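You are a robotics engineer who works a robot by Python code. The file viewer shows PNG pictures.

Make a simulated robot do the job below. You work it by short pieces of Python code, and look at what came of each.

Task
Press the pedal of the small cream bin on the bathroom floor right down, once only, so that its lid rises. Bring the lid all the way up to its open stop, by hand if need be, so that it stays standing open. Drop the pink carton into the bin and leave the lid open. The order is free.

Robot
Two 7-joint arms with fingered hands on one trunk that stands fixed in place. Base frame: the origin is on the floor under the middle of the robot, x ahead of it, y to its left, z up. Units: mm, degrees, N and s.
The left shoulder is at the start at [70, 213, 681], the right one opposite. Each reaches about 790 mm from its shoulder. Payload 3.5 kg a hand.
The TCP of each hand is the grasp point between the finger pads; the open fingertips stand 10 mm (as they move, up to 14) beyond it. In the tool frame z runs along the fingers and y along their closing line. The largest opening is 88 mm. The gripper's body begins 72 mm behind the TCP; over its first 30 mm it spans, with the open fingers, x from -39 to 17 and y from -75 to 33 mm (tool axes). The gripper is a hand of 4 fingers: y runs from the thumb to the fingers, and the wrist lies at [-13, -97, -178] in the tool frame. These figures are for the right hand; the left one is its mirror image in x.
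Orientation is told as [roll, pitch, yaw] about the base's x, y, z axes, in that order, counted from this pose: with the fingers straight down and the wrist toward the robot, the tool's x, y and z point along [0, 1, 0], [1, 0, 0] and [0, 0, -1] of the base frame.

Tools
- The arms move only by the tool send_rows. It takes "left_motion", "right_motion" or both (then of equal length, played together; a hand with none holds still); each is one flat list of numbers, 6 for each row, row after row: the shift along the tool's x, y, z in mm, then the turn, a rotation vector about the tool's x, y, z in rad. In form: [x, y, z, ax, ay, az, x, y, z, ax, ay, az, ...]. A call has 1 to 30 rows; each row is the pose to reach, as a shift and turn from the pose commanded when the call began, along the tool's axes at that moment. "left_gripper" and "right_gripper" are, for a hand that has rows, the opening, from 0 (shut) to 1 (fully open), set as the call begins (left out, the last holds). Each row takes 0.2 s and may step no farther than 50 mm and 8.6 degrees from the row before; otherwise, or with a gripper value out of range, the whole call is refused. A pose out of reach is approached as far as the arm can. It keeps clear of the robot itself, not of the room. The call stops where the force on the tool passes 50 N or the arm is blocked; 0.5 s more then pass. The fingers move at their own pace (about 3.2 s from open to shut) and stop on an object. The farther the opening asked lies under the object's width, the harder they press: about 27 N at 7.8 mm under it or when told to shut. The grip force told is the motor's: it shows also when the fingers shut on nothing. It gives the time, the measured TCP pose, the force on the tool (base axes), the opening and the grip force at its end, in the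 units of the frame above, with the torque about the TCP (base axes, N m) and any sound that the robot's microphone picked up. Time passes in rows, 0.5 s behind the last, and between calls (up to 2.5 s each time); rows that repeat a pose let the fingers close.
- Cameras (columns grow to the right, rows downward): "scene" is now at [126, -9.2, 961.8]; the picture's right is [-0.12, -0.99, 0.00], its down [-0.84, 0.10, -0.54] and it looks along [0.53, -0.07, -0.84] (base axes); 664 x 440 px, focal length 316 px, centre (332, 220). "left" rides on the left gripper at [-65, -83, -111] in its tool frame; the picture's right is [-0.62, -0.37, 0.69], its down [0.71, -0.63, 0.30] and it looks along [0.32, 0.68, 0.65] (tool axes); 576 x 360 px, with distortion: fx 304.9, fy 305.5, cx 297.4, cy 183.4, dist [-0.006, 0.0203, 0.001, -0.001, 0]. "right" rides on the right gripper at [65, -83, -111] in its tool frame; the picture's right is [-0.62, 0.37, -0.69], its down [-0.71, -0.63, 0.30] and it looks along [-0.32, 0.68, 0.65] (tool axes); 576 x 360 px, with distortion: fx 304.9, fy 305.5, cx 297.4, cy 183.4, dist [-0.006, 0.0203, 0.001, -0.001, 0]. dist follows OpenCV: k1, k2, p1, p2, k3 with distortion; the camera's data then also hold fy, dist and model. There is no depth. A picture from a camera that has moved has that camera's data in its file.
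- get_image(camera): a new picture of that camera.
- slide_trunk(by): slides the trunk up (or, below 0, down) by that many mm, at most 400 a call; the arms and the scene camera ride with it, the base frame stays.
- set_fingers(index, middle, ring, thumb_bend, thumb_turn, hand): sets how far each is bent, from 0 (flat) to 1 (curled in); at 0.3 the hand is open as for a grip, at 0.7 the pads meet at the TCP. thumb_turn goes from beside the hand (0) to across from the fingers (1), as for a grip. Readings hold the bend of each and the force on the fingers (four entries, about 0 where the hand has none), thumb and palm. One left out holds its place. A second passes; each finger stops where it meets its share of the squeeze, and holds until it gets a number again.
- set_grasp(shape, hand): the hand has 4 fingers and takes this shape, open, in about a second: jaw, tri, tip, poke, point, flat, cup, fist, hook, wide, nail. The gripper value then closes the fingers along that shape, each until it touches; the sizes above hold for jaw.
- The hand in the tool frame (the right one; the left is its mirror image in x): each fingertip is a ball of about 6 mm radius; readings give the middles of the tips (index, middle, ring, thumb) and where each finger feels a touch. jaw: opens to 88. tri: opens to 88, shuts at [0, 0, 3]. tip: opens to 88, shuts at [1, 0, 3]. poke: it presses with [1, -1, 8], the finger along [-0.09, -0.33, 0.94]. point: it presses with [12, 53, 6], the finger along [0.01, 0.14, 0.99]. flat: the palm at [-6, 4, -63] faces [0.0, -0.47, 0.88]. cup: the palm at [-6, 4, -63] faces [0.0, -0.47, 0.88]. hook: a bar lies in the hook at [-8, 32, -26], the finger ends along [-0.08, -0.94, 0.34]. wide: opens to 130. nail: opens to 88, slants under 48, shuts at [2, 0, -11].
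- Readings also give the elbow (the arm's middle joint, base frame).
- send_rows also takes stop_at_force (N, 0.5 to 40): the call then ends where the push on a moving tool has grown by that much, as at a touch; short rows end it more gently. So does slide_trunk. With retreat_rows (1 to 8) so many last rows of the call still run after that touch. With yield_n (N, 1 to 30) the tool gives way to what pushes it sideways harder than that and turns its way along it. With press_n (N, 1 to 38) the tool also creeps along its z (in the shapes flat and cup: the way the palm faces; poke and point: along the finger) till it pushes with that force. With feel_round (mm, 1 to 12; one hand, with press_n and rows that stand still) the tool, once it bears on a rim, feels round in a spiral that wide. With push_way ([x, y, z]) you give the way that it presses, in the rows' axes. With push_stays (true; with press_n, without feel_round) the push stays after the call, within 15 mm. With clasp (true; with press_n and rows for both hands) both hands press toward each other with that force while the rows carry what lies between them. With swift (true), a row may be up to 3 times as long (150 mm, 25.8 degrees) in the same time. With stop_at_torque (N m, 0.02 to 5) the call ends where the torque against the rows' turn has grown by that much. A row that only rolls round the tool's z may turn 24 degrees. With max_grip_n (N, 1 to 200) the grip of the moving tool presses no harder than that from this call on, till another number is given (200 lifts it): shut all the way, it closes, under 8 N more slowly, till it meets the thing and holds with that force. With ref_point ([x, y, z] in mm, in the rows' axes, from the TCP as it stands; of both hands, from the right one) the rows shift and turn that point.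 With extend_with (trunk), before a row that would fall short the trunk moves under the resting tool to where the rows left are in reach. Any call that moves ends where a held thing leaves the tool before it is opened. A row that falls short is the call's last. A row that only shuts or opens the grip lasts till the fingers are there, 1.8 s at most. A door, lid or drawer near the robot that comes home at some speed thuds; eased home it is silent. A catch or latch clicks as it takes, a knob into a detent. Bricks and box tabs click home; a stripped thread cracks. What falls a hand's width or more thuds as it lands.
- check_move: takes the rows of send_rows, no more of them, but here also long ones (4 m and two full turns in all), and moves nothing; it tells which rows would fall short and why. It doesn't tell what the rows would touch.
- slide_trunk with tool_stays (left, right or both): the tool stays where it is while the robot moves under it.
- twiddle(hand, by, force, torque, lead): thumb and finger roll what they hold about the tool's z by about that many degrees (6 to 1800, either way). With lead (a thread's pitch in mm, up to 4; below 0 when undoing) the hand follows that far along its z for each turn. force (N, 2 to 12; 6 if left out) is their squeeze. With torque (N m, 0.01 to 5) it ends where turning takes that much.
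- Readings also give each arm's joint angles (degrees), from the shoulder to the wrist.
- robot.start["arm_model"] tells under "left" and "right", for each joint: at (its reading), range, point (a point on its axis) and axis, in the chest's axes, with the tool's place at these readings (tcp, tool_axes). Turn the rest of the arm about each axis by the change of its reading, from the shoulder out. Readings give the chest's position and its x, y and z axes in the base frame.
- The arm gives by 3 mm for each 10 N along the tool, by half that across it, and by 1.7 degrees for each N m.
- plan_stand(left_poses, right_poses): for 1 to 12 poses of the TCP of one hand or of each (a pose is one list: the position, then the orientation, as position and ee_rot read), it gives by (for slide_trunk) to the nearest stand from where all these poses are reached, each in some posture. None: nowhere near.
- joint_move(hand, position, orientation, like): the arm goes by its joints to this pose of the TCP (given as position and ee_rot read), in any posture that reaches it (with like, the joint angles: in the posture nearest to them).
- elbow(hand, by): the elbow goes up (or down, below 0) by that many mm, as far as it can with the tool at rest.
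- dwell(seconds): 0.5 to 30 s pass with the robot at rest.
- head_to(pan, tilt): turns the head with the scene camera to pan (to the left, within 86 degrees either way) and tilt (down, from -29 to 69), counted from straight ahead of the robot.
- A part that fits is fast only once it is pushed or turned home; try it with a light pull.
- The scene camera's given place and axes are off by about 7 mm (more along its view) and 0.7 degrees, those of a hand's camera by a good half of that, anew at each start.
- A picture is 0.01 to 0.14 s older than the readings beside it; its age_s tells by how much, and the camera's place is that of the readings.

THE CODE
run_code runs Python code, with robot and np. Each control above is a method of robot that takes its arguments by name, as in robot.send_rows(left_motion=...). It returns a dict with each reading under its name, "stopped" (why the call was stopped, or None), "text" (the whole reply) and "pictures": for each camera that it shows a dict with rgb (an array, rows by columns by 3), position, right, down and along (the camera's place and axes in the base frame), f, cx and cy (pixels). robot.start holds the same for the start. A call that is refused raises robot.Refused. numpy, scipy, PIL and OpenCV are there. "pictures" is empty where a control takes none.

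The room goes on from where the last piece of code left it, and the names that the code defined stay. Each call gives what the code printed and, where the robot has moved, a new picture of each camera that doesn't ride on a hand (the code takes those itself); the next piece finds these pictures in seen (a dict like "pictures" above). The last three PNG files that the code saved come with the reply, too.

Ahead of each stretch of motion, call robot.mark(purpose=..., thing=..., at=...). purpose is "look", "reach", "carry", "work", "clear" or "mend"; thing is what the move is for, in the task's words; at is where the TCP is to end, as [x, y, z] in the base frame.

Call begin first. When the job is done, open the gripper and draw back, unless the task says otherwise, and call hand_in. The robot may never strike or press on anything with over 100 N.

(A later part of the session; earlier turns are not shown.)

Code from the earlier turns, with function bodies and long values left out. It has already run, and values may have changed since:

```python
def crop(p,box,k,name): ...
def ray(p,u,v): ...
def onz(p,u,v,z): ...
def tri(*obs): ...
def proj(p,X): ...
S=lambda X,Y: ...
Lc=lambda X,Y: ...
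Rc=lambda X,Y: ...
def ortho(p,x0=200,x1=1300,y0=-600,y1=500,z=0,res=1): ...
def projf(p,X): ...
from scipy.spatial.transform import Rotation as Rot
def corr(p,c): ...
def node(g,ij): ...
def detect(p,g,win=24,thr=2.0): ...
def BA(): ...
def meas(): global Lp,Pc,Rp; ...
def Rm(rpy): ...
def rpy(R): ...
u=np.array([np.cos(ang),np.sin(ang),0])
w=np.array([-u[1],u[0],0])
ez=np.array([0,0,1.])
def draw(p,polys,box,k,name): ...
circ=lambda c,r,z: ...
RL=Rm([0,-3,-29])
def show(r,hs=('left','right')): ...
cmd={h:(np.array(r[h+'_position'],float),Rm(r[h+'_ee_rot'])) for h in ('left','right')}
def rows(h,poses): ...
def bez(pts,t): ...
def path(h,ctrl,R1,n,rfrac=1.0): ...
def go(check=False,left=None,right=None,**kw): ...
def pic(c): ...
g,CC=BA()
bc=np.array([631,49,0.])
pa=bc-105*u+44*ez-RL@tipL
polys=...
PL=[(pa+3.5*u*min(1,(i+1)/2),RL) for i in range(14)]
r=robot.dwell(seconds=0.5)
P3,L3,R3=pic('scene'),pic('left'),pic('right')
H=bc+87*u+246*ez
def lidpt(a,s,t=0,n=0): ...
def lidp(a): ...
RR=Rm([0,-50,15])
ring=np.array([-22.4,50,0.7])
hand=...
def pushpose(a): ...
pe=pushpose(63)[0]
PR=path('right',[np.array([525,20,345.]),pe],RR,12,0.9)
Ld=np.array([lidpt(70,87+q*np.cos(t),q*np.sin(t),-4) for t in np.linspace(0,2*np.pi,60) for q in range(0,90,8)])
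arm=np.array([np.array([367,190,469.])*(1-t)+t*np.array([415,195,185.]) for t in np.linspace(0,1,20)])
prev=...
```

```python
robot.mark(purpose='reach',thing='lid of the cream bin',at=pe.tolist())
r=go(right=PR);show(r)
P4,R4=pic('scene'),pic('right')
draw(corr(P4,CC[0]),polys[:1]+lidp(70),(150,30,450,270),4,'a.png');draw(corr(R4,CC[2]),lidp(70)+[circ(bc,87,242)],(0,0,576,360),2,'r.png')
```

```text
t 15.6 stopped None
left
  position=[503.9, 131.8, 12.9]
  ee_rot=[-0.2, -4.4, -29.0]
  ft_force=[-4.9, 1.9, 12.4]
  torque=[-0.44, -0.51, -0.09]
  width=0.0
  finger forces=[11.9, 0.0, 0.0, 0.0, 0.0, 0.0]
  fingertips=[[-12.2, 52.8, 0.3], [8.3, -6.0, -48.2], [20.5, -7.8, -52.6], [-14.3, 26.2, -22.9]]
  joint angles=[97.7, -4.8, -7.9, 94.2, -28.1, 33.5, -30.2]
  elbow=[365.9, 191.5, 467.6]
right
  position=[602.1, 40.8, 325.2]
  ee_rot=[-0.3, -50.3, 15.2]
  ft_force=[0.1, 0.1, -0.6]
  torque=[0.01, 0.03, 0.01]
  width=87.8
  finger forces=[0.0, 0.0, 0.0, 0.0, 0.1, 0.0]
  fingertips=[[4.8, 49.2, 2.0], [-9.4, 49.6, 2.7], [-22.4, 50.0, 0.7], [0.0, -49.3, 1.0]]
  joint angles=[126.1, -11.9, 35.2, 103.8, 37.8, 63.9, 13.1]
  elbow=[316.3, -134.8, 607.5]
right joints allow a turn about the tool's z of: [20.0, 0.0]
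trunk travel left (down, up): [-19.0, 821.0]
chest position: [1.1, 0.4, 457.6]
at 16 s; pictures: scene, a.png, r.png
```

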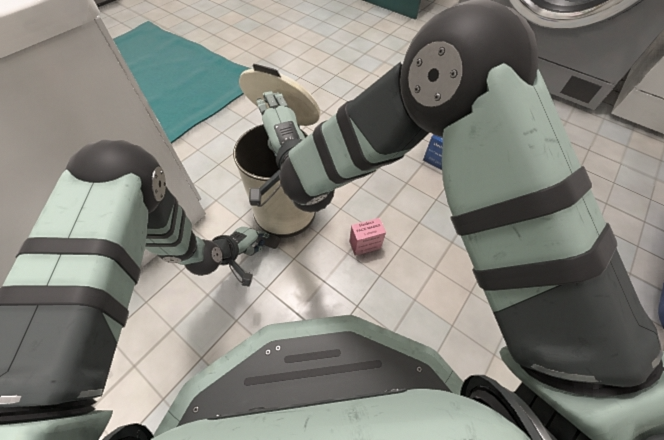

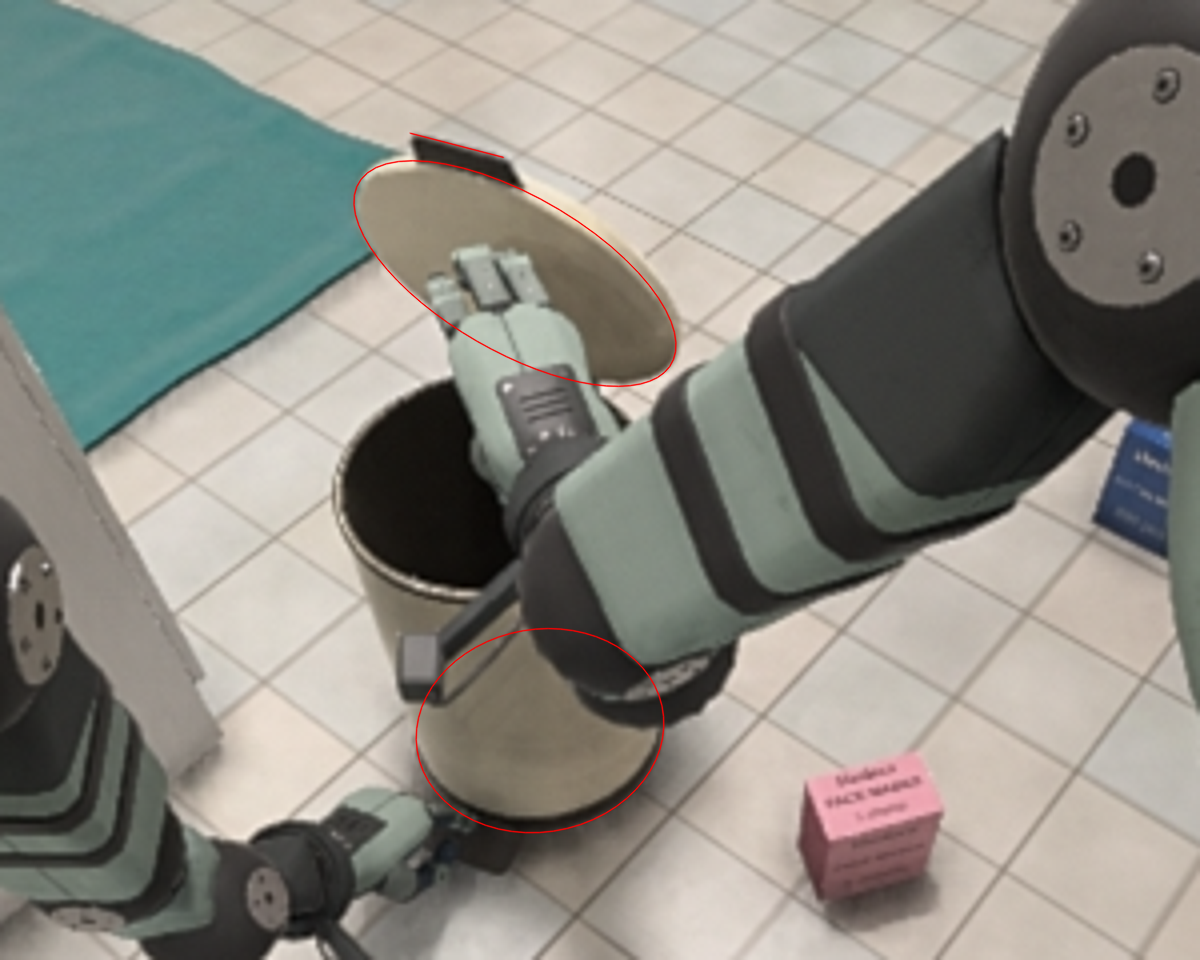

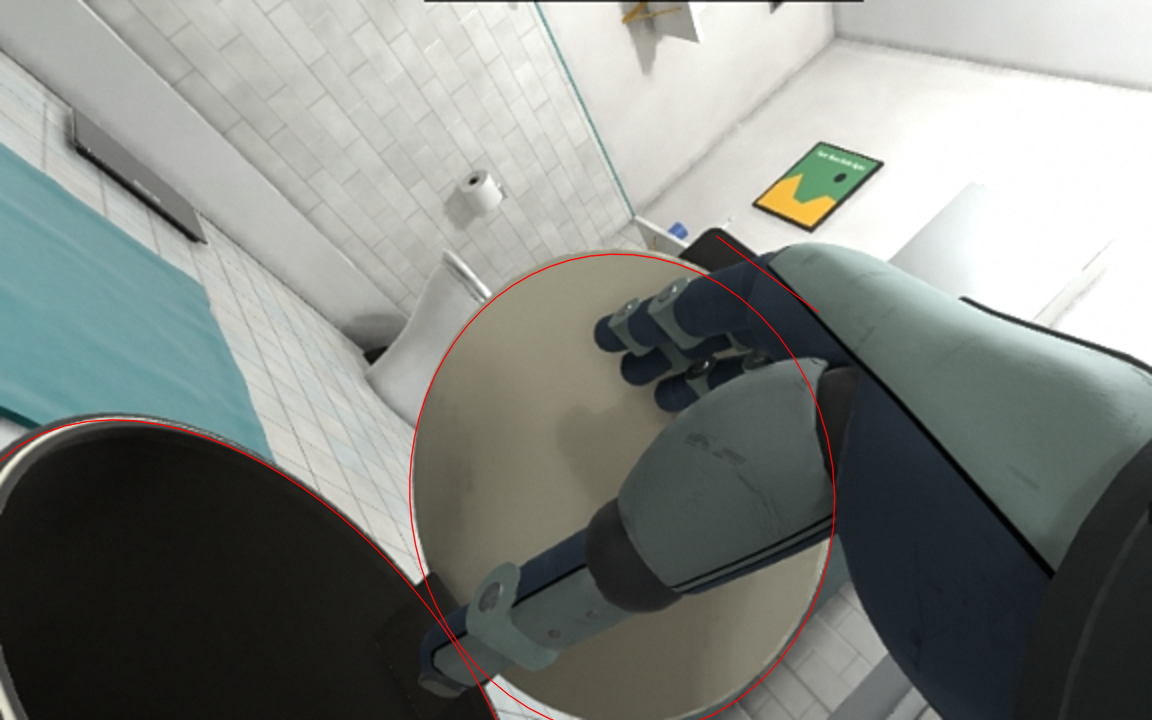

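```python
PR=[pushpose(a) for a in np.linspace(65,95,16)]
robot.mark(purpose='work',thing='lid of the cream bin',at=PR[-1][0].tolist())
r=go(right=PR,stop_at_force=3);show(r)
P5,R5=pic('scene'),pic('right')
tabs=[lidp(a)[1] for a in (90,100,105,110)]
draw(corr(P5,CC[0]),polys[:1]+lidp(95)+tabs,(150,0,450,270),4,'a.png');draw(corr(R5,CC[2]),lidp(95)+tabs+[circ(bc,87,242)],(0,0,576,360),2,'r.png')
```

```text
t 19.2 stopped None
left
  position=[504.1, 131.5, 12.7]
  ee_rot=[-0.2, -4.4, -29.1]
  ft_force=[-4.9, 1.6, 10.7]
  torque=[-0.46, -0.52, -0.04]
  width=80.7
  finger forces=[12.6, 0.1, 0.0, 0.0, 0.1, 0.0]
  fingertips=[[-11.5, 52.7, -0.6], [8.3, -6.0, -48.2], [20.5, -7.8, -52.6], [-14.3, 26.2, -22.9]]
  joint angles=[97.7, -4.9, -7.9, 94.2, -28.1, 33.6, -30.2]
  elbow=[365.9, 191.5, 467.6]
right
  position=[664.4, 6.8, 348.6]
  ee_rot=[-0.3, -50.3, 15.4]
  ft_force=[-1.0, 0.0, 0.0]
  torque=[0.01, -0.04, -0.01]
  width=87.8
  finger forces=[0.0, 0.0, 1.1, 0.0, 0.0, 0.1]
  fingertips=[[4.8, 49.2, 2.0], [-9.4, 49.6, 2.7], [-22.4, 50.0, 0.7], [0.0, -49.3, 1.0]]
  joint angles=[128.3, -9.9, 21.6, 95.1, 11.3, 54.7, -1.7]
  elbow=[312.9, -152.7, 614.0]
right joints allow a turn about the tool's z of: [100.0, -10.0]
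trunk travel left (down, up): [-19.0, 821.0]
chest position: [1.1, 0.3, 457.3]
at 19 s; pictures: scene, a.png, r.png
```

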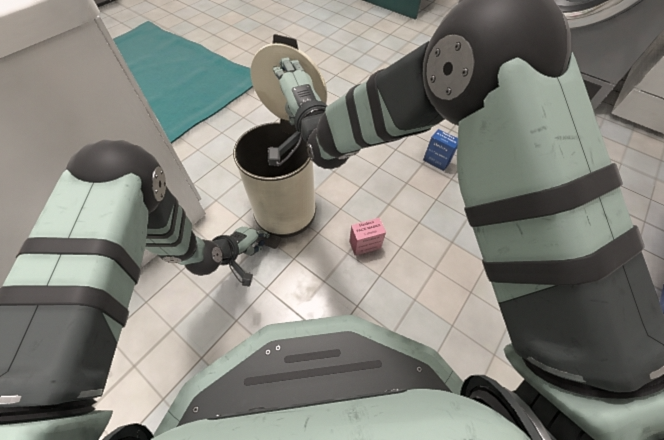

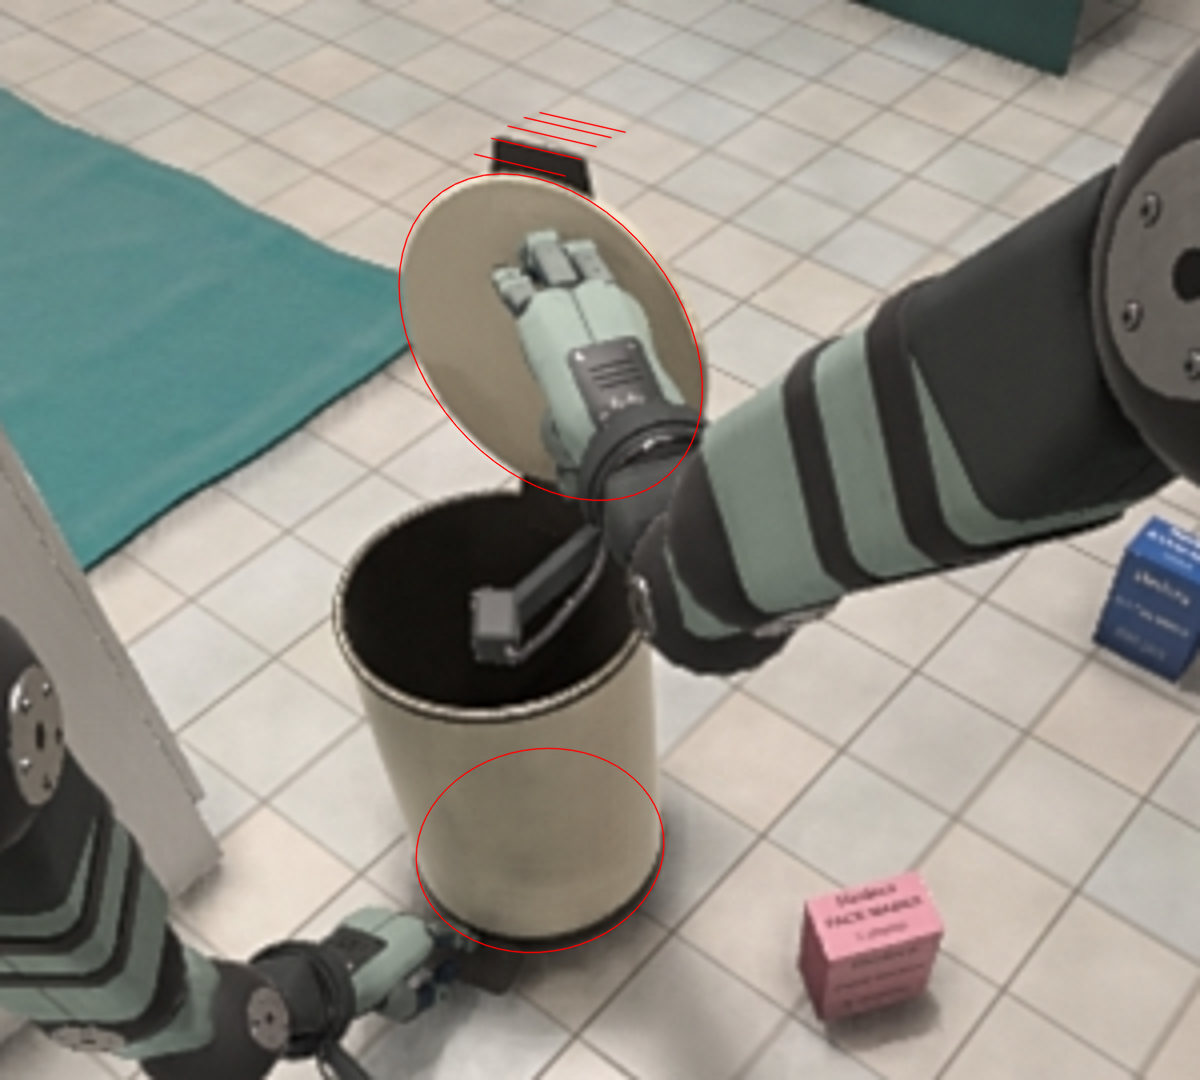

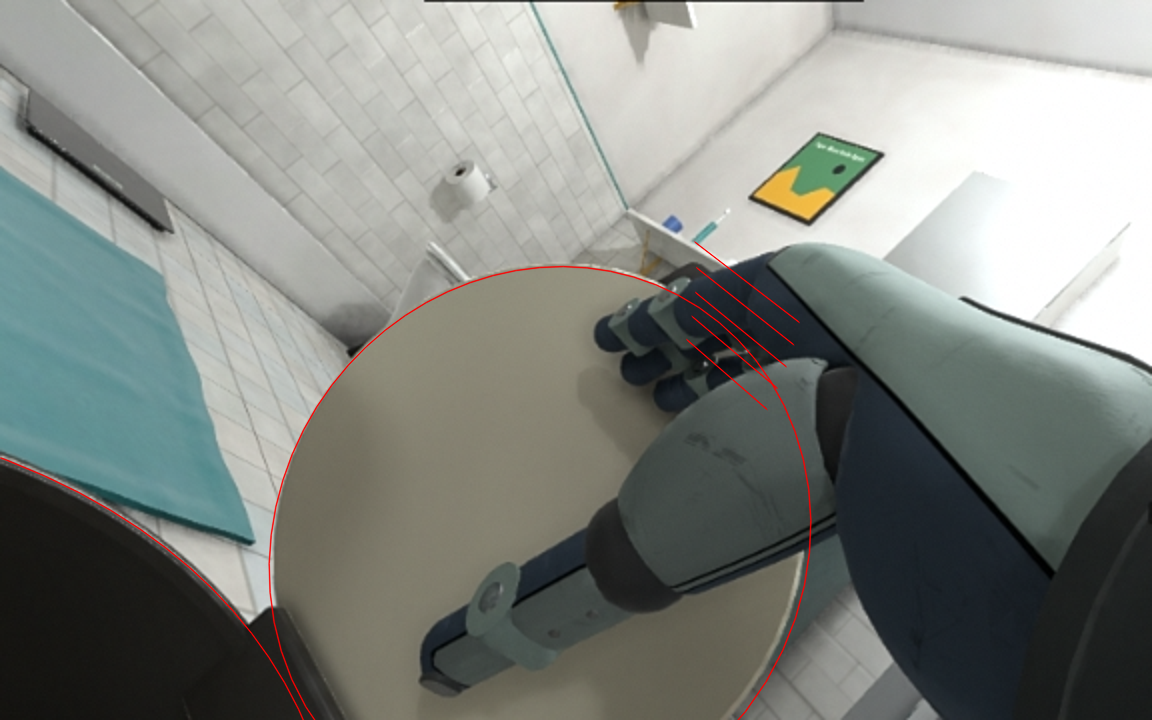

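```python
PR=[pushpose(a) for a in np.linspace(96,110,13)]
robot.mark(purpose='work',thing='lid of the cream bin',at=pushpose(104)[0].tolist())
r=go(right=PR,stop_at_force=3);show(r)
P6,R6,L6=pic('scene'),pic('right'),pic('left')
tabs=[lidp(a)[1] for a in (95,100,105,110)]
draw(corr(P6,CC[0]),polys[:1]+lidp(105)+tabs+[circ(bc,87,242)],(150,0,450,270),4,'a.png');draw(corr(R6,CC[2]),lidp(105)+tabs+[circ(bc,87,242)],(0,0,576,360),2,'r.png');draw(corr(L6,CC[1]),polys[:2],(200,60,476,300),4,'l.png')
```

```text
t 20.5 stopped stopped in row 4 (right hand): the force on the tool changed by as much as was asked; the commanded pose now lies on the row's line, as far along as the tool got
left
  position=[505.2, 130.8, 10.3]
  ee_rot=[-0.2, -4.3, -29.1]
  ft_force=[0.4, -1.4, 9.4]
  torque=[-0.36, -0.42, -0.03]
  width=0.0
  finger forces=[8.9, 0.0, 0.0, 0.0, 0.1, 0.0]
  fingertips=[[-12.0, 55.8, -0.9], [8.3, -6.0, -48.2], [20.5, -7.8, -52.6], [-14.3, 26.2, -22.9]]
  joint angles=[97.5, -4.9, -7.7, 93.6, -27.6, 33.2, -29.8]
  elbow=[367.5, 192.3, 464.4]
right
  position=[667.7, 3.5, 347.1]
  ee_rot=[-0.4, -50.3, 15.5]
  ft_force=[-1.9, 0.7, 0.3]
  torque=[0.02, -0.05, -0.02]
  width=88.4
  finger forces=[0.1, 0.0, 1.4, 0.0, 0.0, 0.0]
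  fingertips=[[4.8, 49.2, 2.0], [-9.4, 49.6, 2.7], [-24.0, 50.6, 0.0], [0.0, -49.3, 1.0]]
  joint angles=[128.2, -10.0, 20.7, 94.5, 10.3, 54.3, -1.9]
  elbow=[313.6, -152.0, 612.5]
right joints allow a turn about the tool's z of: [100.0, -10.0]
trunk travel left (down, up): [-20.0, 820.0]
chest position: [1.4, 0.3, 457.3]
stopped in row 4 (right hand): the force on the tool changed by as much as was asked; the commanded pose now lies on the row's line, as far along as the tool got
at 21 s; pictures: scene, a.png, r.png, l.png
```

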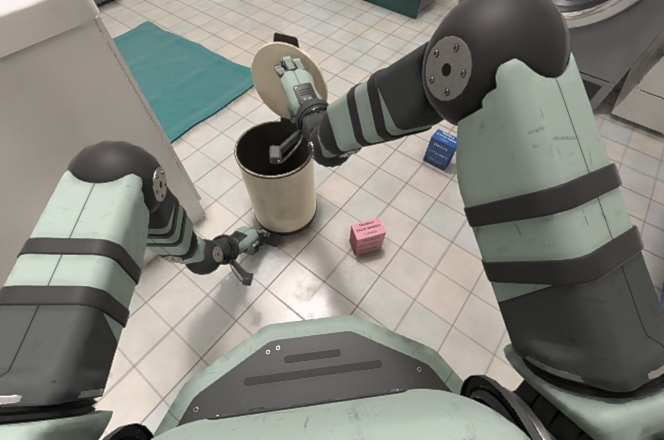

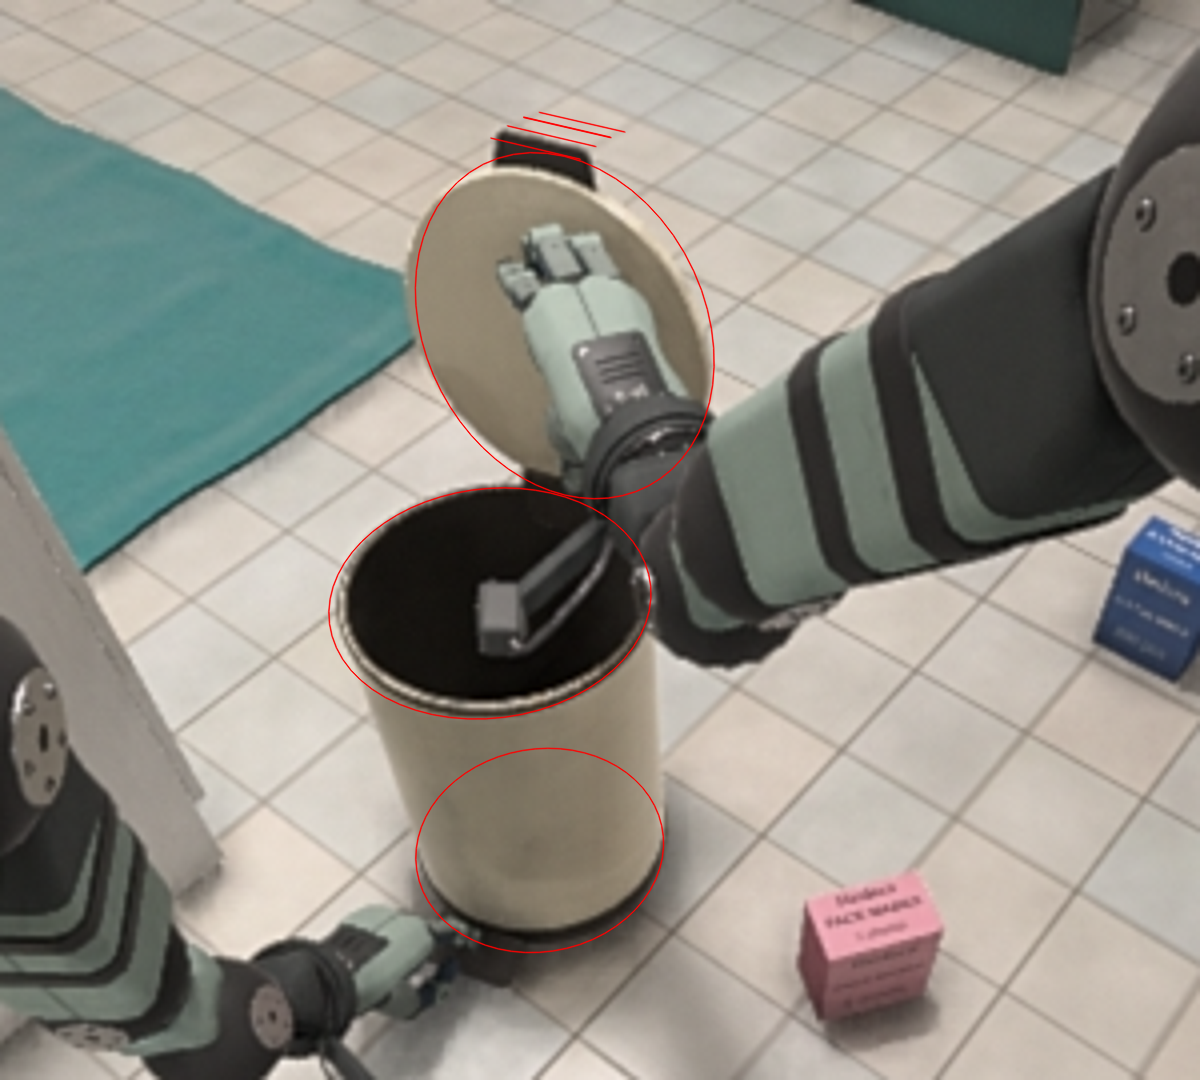

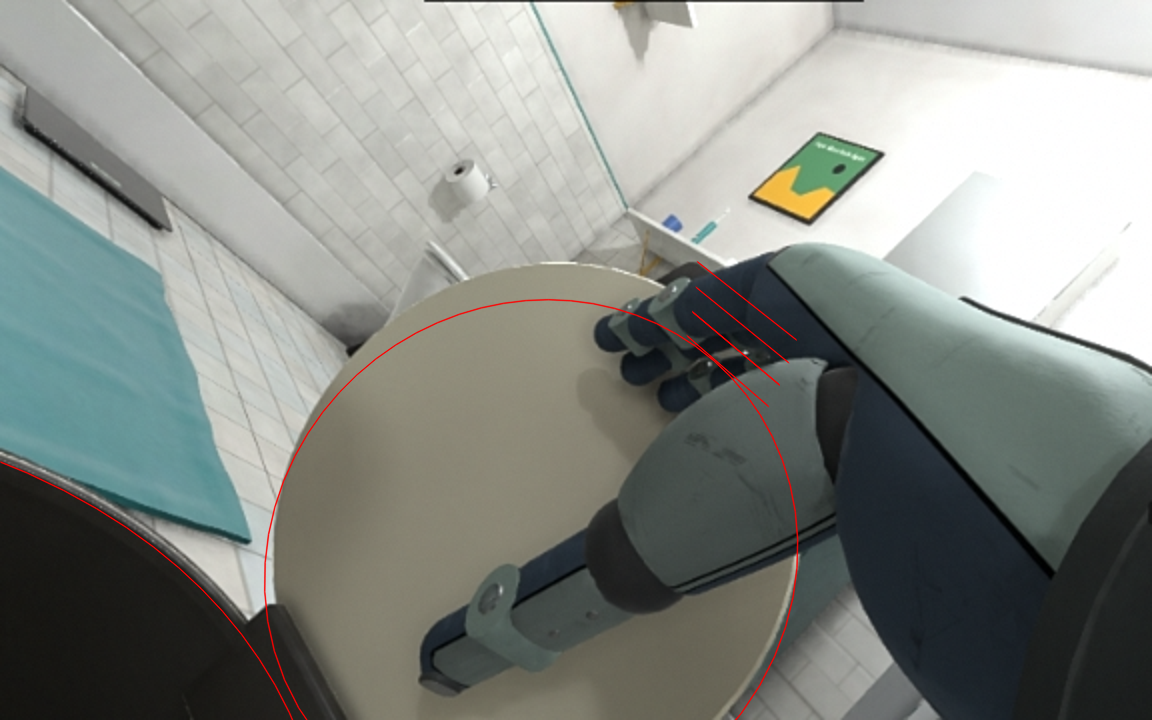

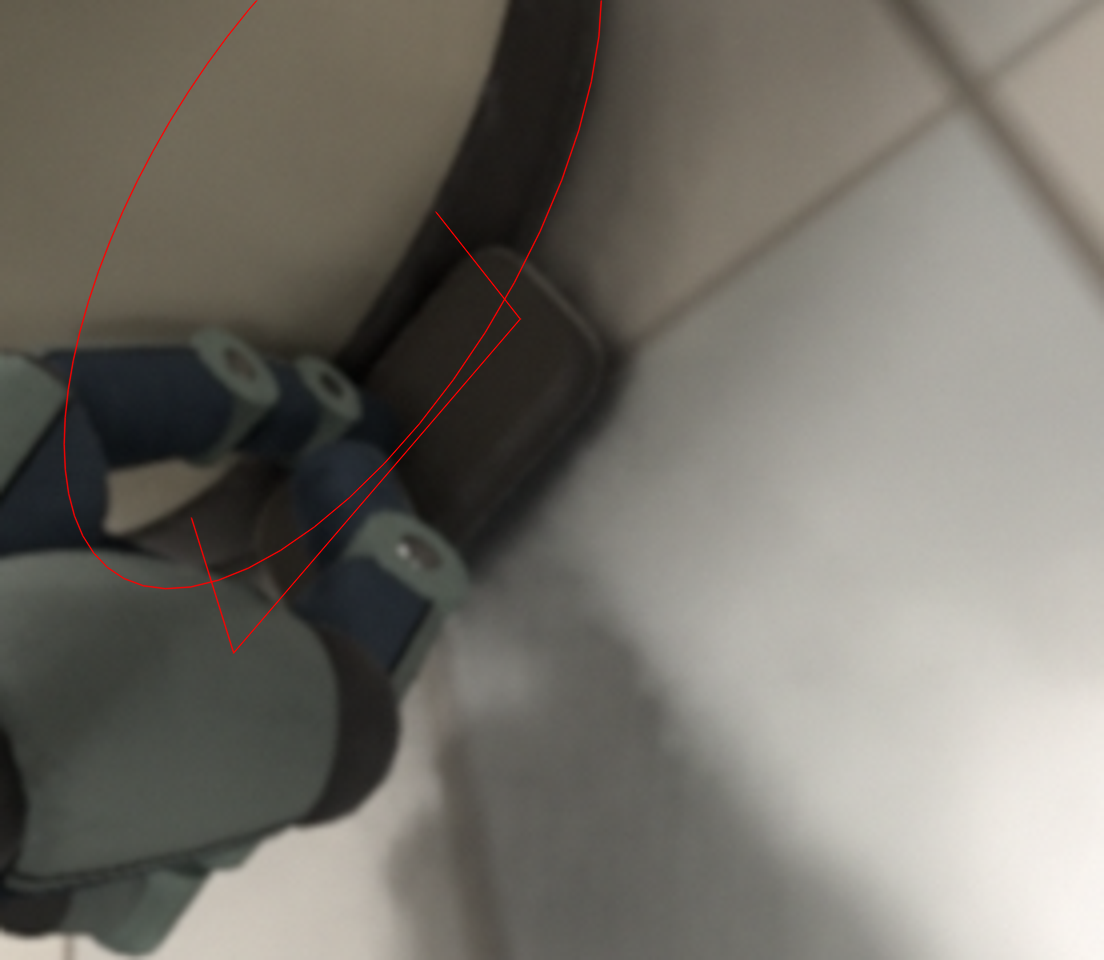

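```python
RC=Rm([0,0,10.6]);cc=np.array([498,-156,0.]);pg=cc+4*RC[:,0]+63*ez
PR=path('right',[np.array([540,10,365.]),pg+[0,0,270],pg+[0,0,60]],RC,14,0.9)
rim=np.array([q for z in range(0,250,10) for q in circ(bc+5*u,88,z)])
cl=[(np.linalg.norm((p+hand@R.T)[:,None]-rim[None],axis=2).min().round(),np.linalg.norm((p+hand@R.T)[:,None]-arm[None],axis=2).min().round()) for p,R in PR];print(np.array(cl).T)
t=go(True,right=PR+[(pg,RC)]);print(t)
assert 'every row' in t and np.array(cl)[:,0].min()>35 and np.array(cl)[:,1].min()>130
robot.mark(purpose='reach',thing='pink carton',at=PR[-1][0].tolist())
r=go(right=PR,right_gripper=0.8);show(r)
P7,R7=pic('scene'),pic('right')
box=lambda z:[cc+a*36.5*RC[:,0]+b*22.5*RC[:,1]+z*ez for a,b in((1,1),(1,-1),(-1,-1),(-1,1),(1,1))]
H=bc+92*u+246*ez
draw(corr(P7,CC[0]),lidp(95)+[circ(bc+5*u,87,242),box(86)],(150,0,450,290),4,'a.png');draw(corr(R7,CC[2]),[box(86),box(0)],(0,0,576,360),2,'r.png')
```

```text
[[ 80.  79.  78.  82.  96. 109.  95.  90.  96. 105. 110. 112. 113. 114.]
 [201. 192. 187. 189. 203. 224. 247. 266. 281. 290. 294. 296. 297. 298.]]
every row is in reach
right fingertips at the last pose, as now bent (base frame): [[544.0, -137.0, 62.0], [548.0, -151.0, 60.0], [551.0, -165.0, 63.0], [448.0, -160.0, 63.0]]
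t 23.8 stopped None
left
  position=[505.6, 129.9, 11.3]
  ee_rot=[-0.1, -5.0, -28.8]
  ft_force=[2.8, -1.8, 11.9]
  torque=[-0.44, -0.5, -0.02]
  width=0.0
  finger forces=[11.8, 0.0, 0.0, 0.1, 0.1, 0.0]
  fingertips=[[-11.7, 52.0, -0.8], [8.3, -6.0, -48.2], [20.5, -7.8, -52.6], [-14.3, 26.2, -22.9]]
  joint angles=[97.4, -4.8, -7.6, 93.6, -27.9, 33.9, -29.9]
  elbow=[367.8, 192.7, 467.1]
right
  position=[497.6, -151.6, 124.0]
  ee_rot=[0.3, 0.2, 10.3]
  ft_force=[0.5, 0.5, -0.1]
  torque=[0.0, 0.01, 0.0]
  width=70.4
  finger forces=[0.0, 0.1, 0.0, 0.1, 0.1, 0.0]
  fingertips=[[4.9, 41.3, 4.3], [-9.2, 42.0, 2.8], [-23.1, 42.4, -0.2], [-0.4, -41.7, 2.1]]
  joint angles=[120.5, 9.0, 13.5, 113.9, 7.1, 28.6, -14.9]
  elbow=[332.3, -250.6, 582.8]
right joints allow a turn about the tool's z of: [230.0, -210.0]
trunk travel left (down, up): [-20.0, 820.0]
chest position: [1.1, 0.0, 457.3]
at 24 s; pictures: scene, a.png, r.png
```

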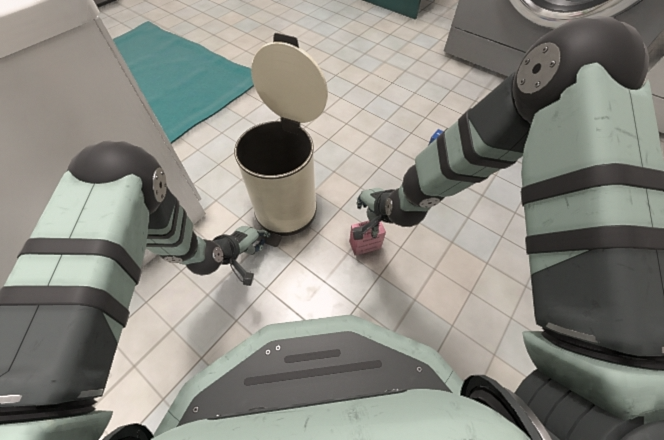

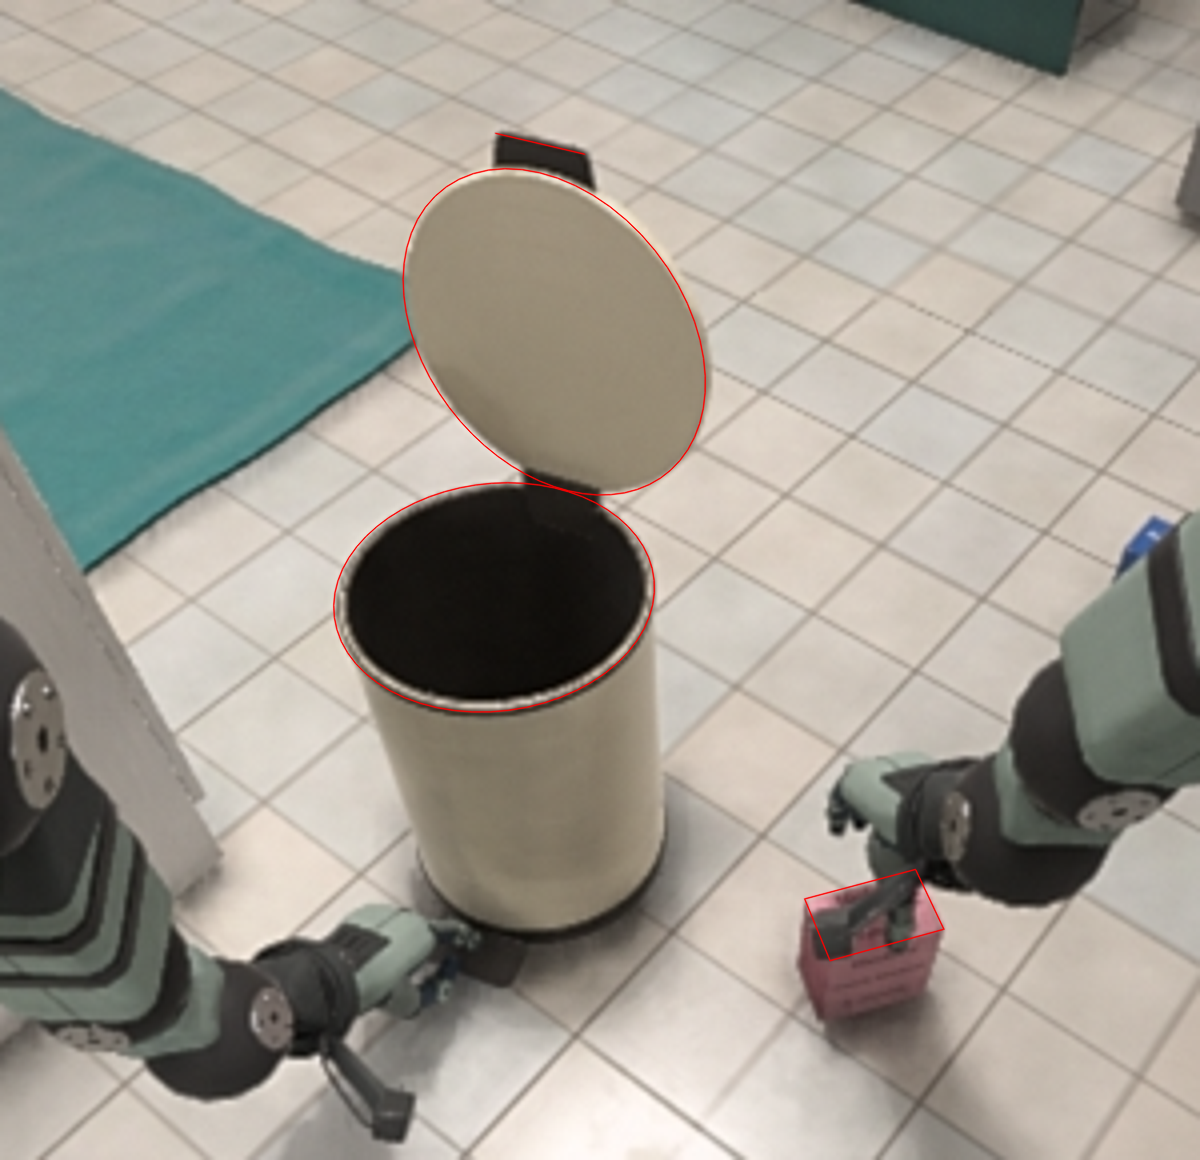

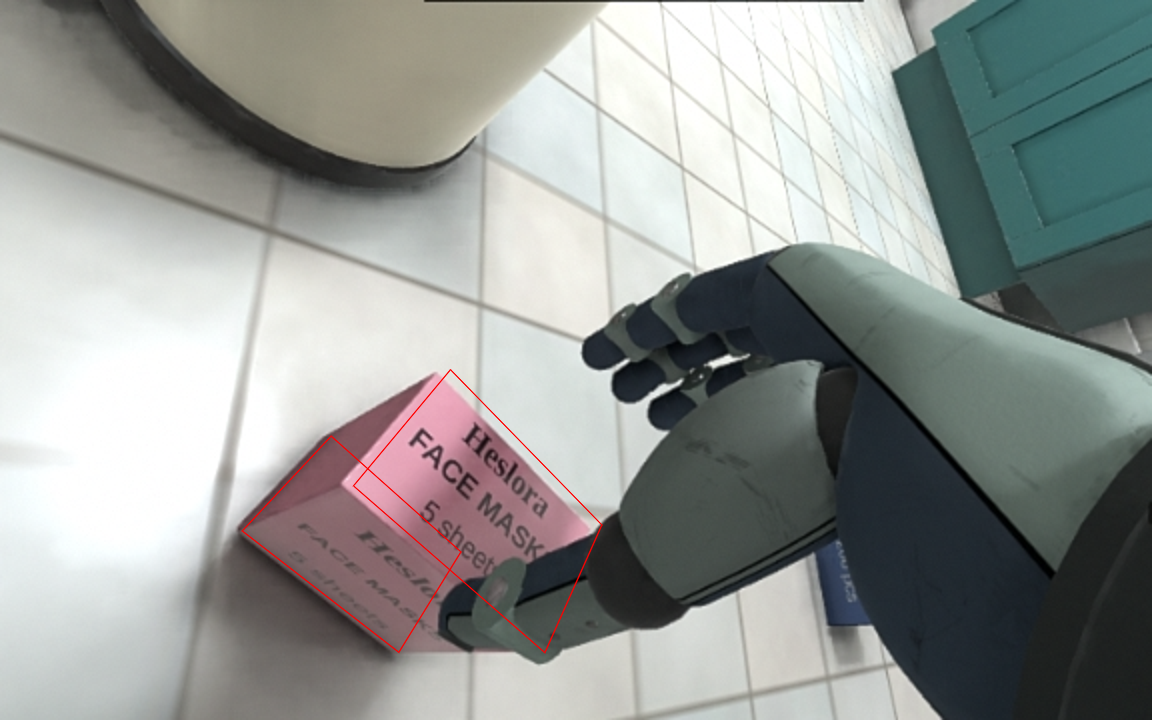

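```python
p0=np.array(r['left_position'])-3*ez;cmd['left']=(p0,RL)
PL=[(p0+dz*ez-du*u,RL) for dz,du in ((4,0),(9,0),(15,0),(24,1),(40,8),(65,28),(92,55),(112,78),(120,88))]
robot.mark(purpose='clear',thing='pedal of the cream bin',at=PL[-1][0].tolist())
r=go(left=PL);show(r,['left'])
pg=cc+4*RC[:,0]+58*ez
robot.mark(purpose='reach',thing='pink carton',at=pg.tolist())
r=go(right=path('right',[pg],RC,4));print(r['stopped'],r['right_ft_force'],r['right_finger forces'])
assert not r['stopped'] and max(r['right_finger forces'])<1
r=go(right=[(pg,RC)],right_gripper=0.3,max_grip_n=12);show(r,['right'])
P8,R8=pic('scene'),pic('right')
draw(corr(P8,CC[0]),lidp(95)+[circ(bc+5*u,87,242),box(81)],(150,0,450,290),4,'a.png');draw(corr(R8,CC[2]),[box(81),box(0)],(0,0,576,360),2,'r.png')
```

```text
t 26.3 stopped None
left
  position=[423.5, 176.4, 122.0]
  ee_rot=[0.1, -3.1, -29.0]
  ft_force=[0.6, -0.6, 0.5]
  torque=[0.0, 0.0, -0.02]
  width=0.0
  finger forces=[0.0, 0.0, 0.0, 0.0, 0.1, 0.0]
  fingertips=[[-11.8, 52.6, -0.2], [8.3, -6.0, -48.2], [20.5, -7.8, -52.6], [-14.3, 26.2, -22.9]]
  joint angles=[119.0, 0.3, -16.0, 126.8, -43.7, 36.1, -50.3]
  elbow=[337.0, 219.4, 577.1]
left joints allow a turn about the tool's z of: [150.0, -20.0]
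trunk travel left (down, up): [-20.0, 820.0]
chest position: [1.6, 0.2, 457.3]
None [-0.1, 0.0, 0.0] [0.0, 0.1, 0.1, 0.0, 0.0, 0.1]
t 29.4 stopped None
right
  position=[498.0, -151.1, 59.4]
  ee_rot=[0.2, 0.3, 10.3]
  ft_force=[0.1, 0.1, -0.5]
  torque=[0.0, 0.04, -0.03]
  width=38.7
  finger forces=[6.0, 3.8, 1.6, 0.0, 11.4, 0.1]
  fingertips=[[5.9, 25.8, 3.5], [-9.0, 26.3, 3.9], [-23.5, 25.9, -0.2], [1.4, -26.3, 2.6]]
  joint angles=[108.5, 7.7, 12.5, 106.0, 3.9, 32.9, -17.0]
  elbow=[357.1, -244.1, 520.5]
right joints allow a turn about the tool's z of: [120.0, -230.0]
trunk travel left (down, up): [-20.0, 820.0]
chest position: [1.7, 0.2, 457.3]
at 29 s; pictures: scene, a.png, r.png
```

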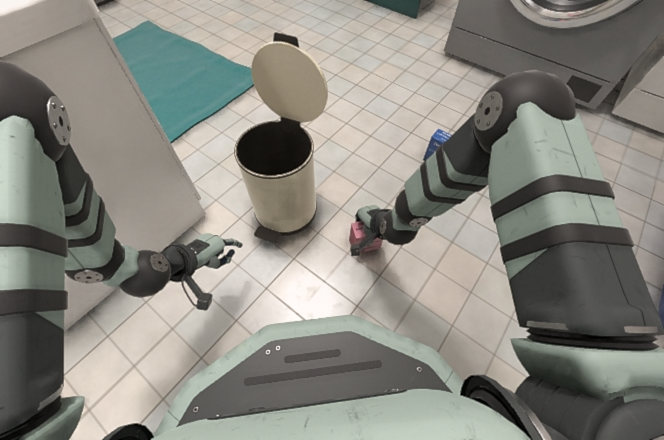

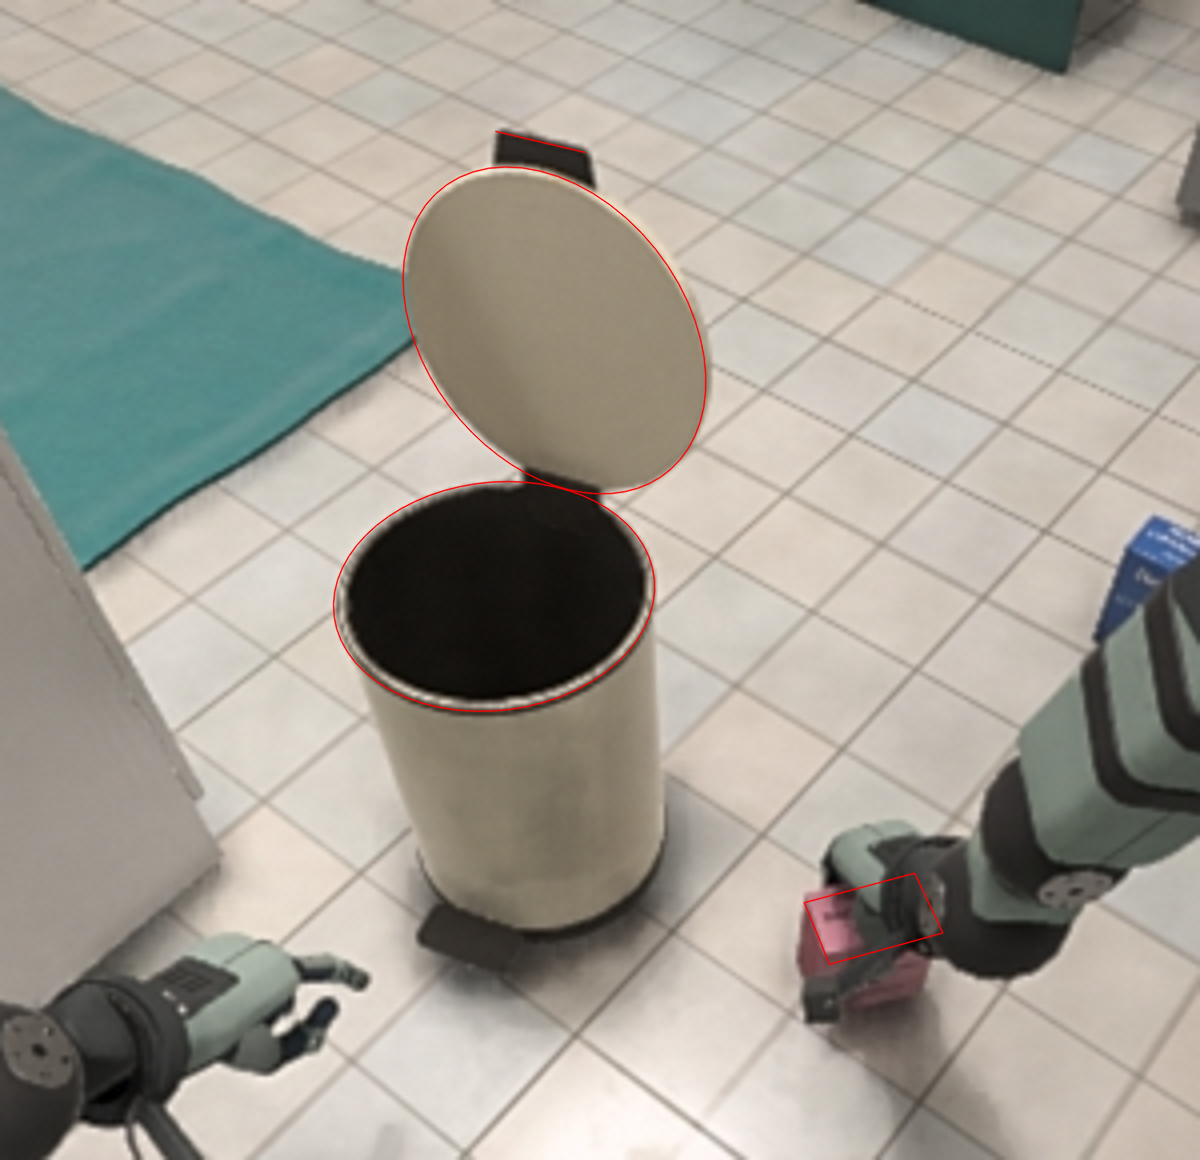

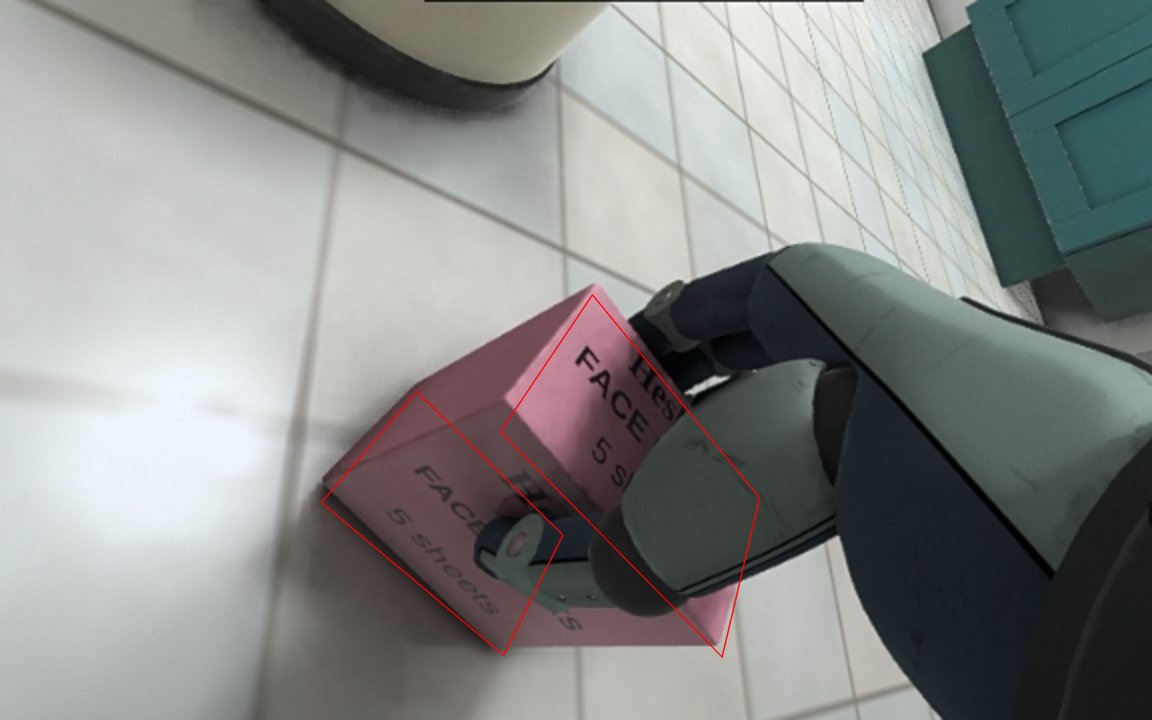

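```python
b2=bc+5*u;pd=b2-4*u+4*RC[:,0]+222*ez
PR=path('right',[pg+[0,0,260],np.array([520,-110,440.]),pd+[0,0,250],pd+[0,0,130],pd],RC,20)
cart=np.array([[a-4,b,z] for a in(-37,0,37) for b in(-22,22) for z in(-22,0,20,40,60)]+[[5,38,-25],[-27,38,-25],[0,-45,-30],[0,-75,-80],[-39,33,-72],[17,33,-72],[65,-83,-100]],float)
rim=np.array([q for z in range(5,250,10) for q in circ(b2,84,z)])
Ld=np.array([lidpt(95,87+q*np.cos(t),q*np.sin(t),-4) for t in np.linspace(0,2*np.pi,60) for q in range(0,90,8)])
cl=np.array([(np.linalg.norm((p+cart@R.T)[:,None]-rim[None],axis=2).min().round(),np.linalg.norm((p+cart@R.T)[:,None]-Ld[None],axis=2).min().round(),p[2]) for p,R in PR]);print(cl.T)
t=go(True,right=PR);print(t)
assert 'every row' in t and cl[:,:2].min()>28
robot.mark(purpose='carry',thing='pink carton',at=pd.tolist())
r=go(right=PR);show(r,['right'])
P9,R9=pic('scene'),pic('right')
draw(corr(P9,CC[0]),lidp(95)+[circ(b2,87,242)],(150,0,450,290),4,'a.png');crop(R9,(0,0,576,360),2,'r.png')
```

```text
[[119.  119.  118.  117.  114.  109.  101.   89.   73.   71.   83.   95.
   89.   65.   43.   38.   37.   37.   37.   36. ]
 [216.  206.  192.  178.  164.  152.  141.  129.  116.  105.   90.   66.
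   59.   54.   50.   47.   47.   46.   44.   43. ]
 [ 69.4  87.2 110.7 139.2 171.9 208.  246.4 285.8 324.4 359.5 386.8 400.5
  393.6 367.9 335.2 303.1 274.7 251.2 233.4 222. ]]
every row is in reach
right fingertips at the last pose, as now bent (base frame): [[657.0, 62.0, 220.0], [659.0, 48.0, 220.0], [662.0, 35.0, 223.0], [606.0, 49.0, 220.0]]
t 33.9 stopped None
right
  position=[632.7, 52.7, 223.5]
  ee_rot=[0.2, 0.2, 10.2]
  ft_force=[-0.2, -0.5, -0.5]
  torque=[0.02, 0.05, 0.0]
  width=37.7
  finger forces=[6.3, 4.0, 1.4, 0.0, 11.8, 0.0]
  fingertips=[[5.9, 25.8, 3.5], [-9.2, 26.5, 3.9], [-23.5, 25.9, -0.2], [-0.3, -25.9, 1.9]]
  joint angles=[115.6, -17.3, 29.8, 62.7, 26.9, -12.0, -4.0]
  elbow=[331.0, -111.7, 551.2]
right joints allow a turn about the tool's z of: [10.0, -70.0]
trunk travel left (down, up): [-20.0, 820.0]
chest position: [0.9, 0.4, 455.9]
at 34 s; pictures: scene, a.png, r.png
```

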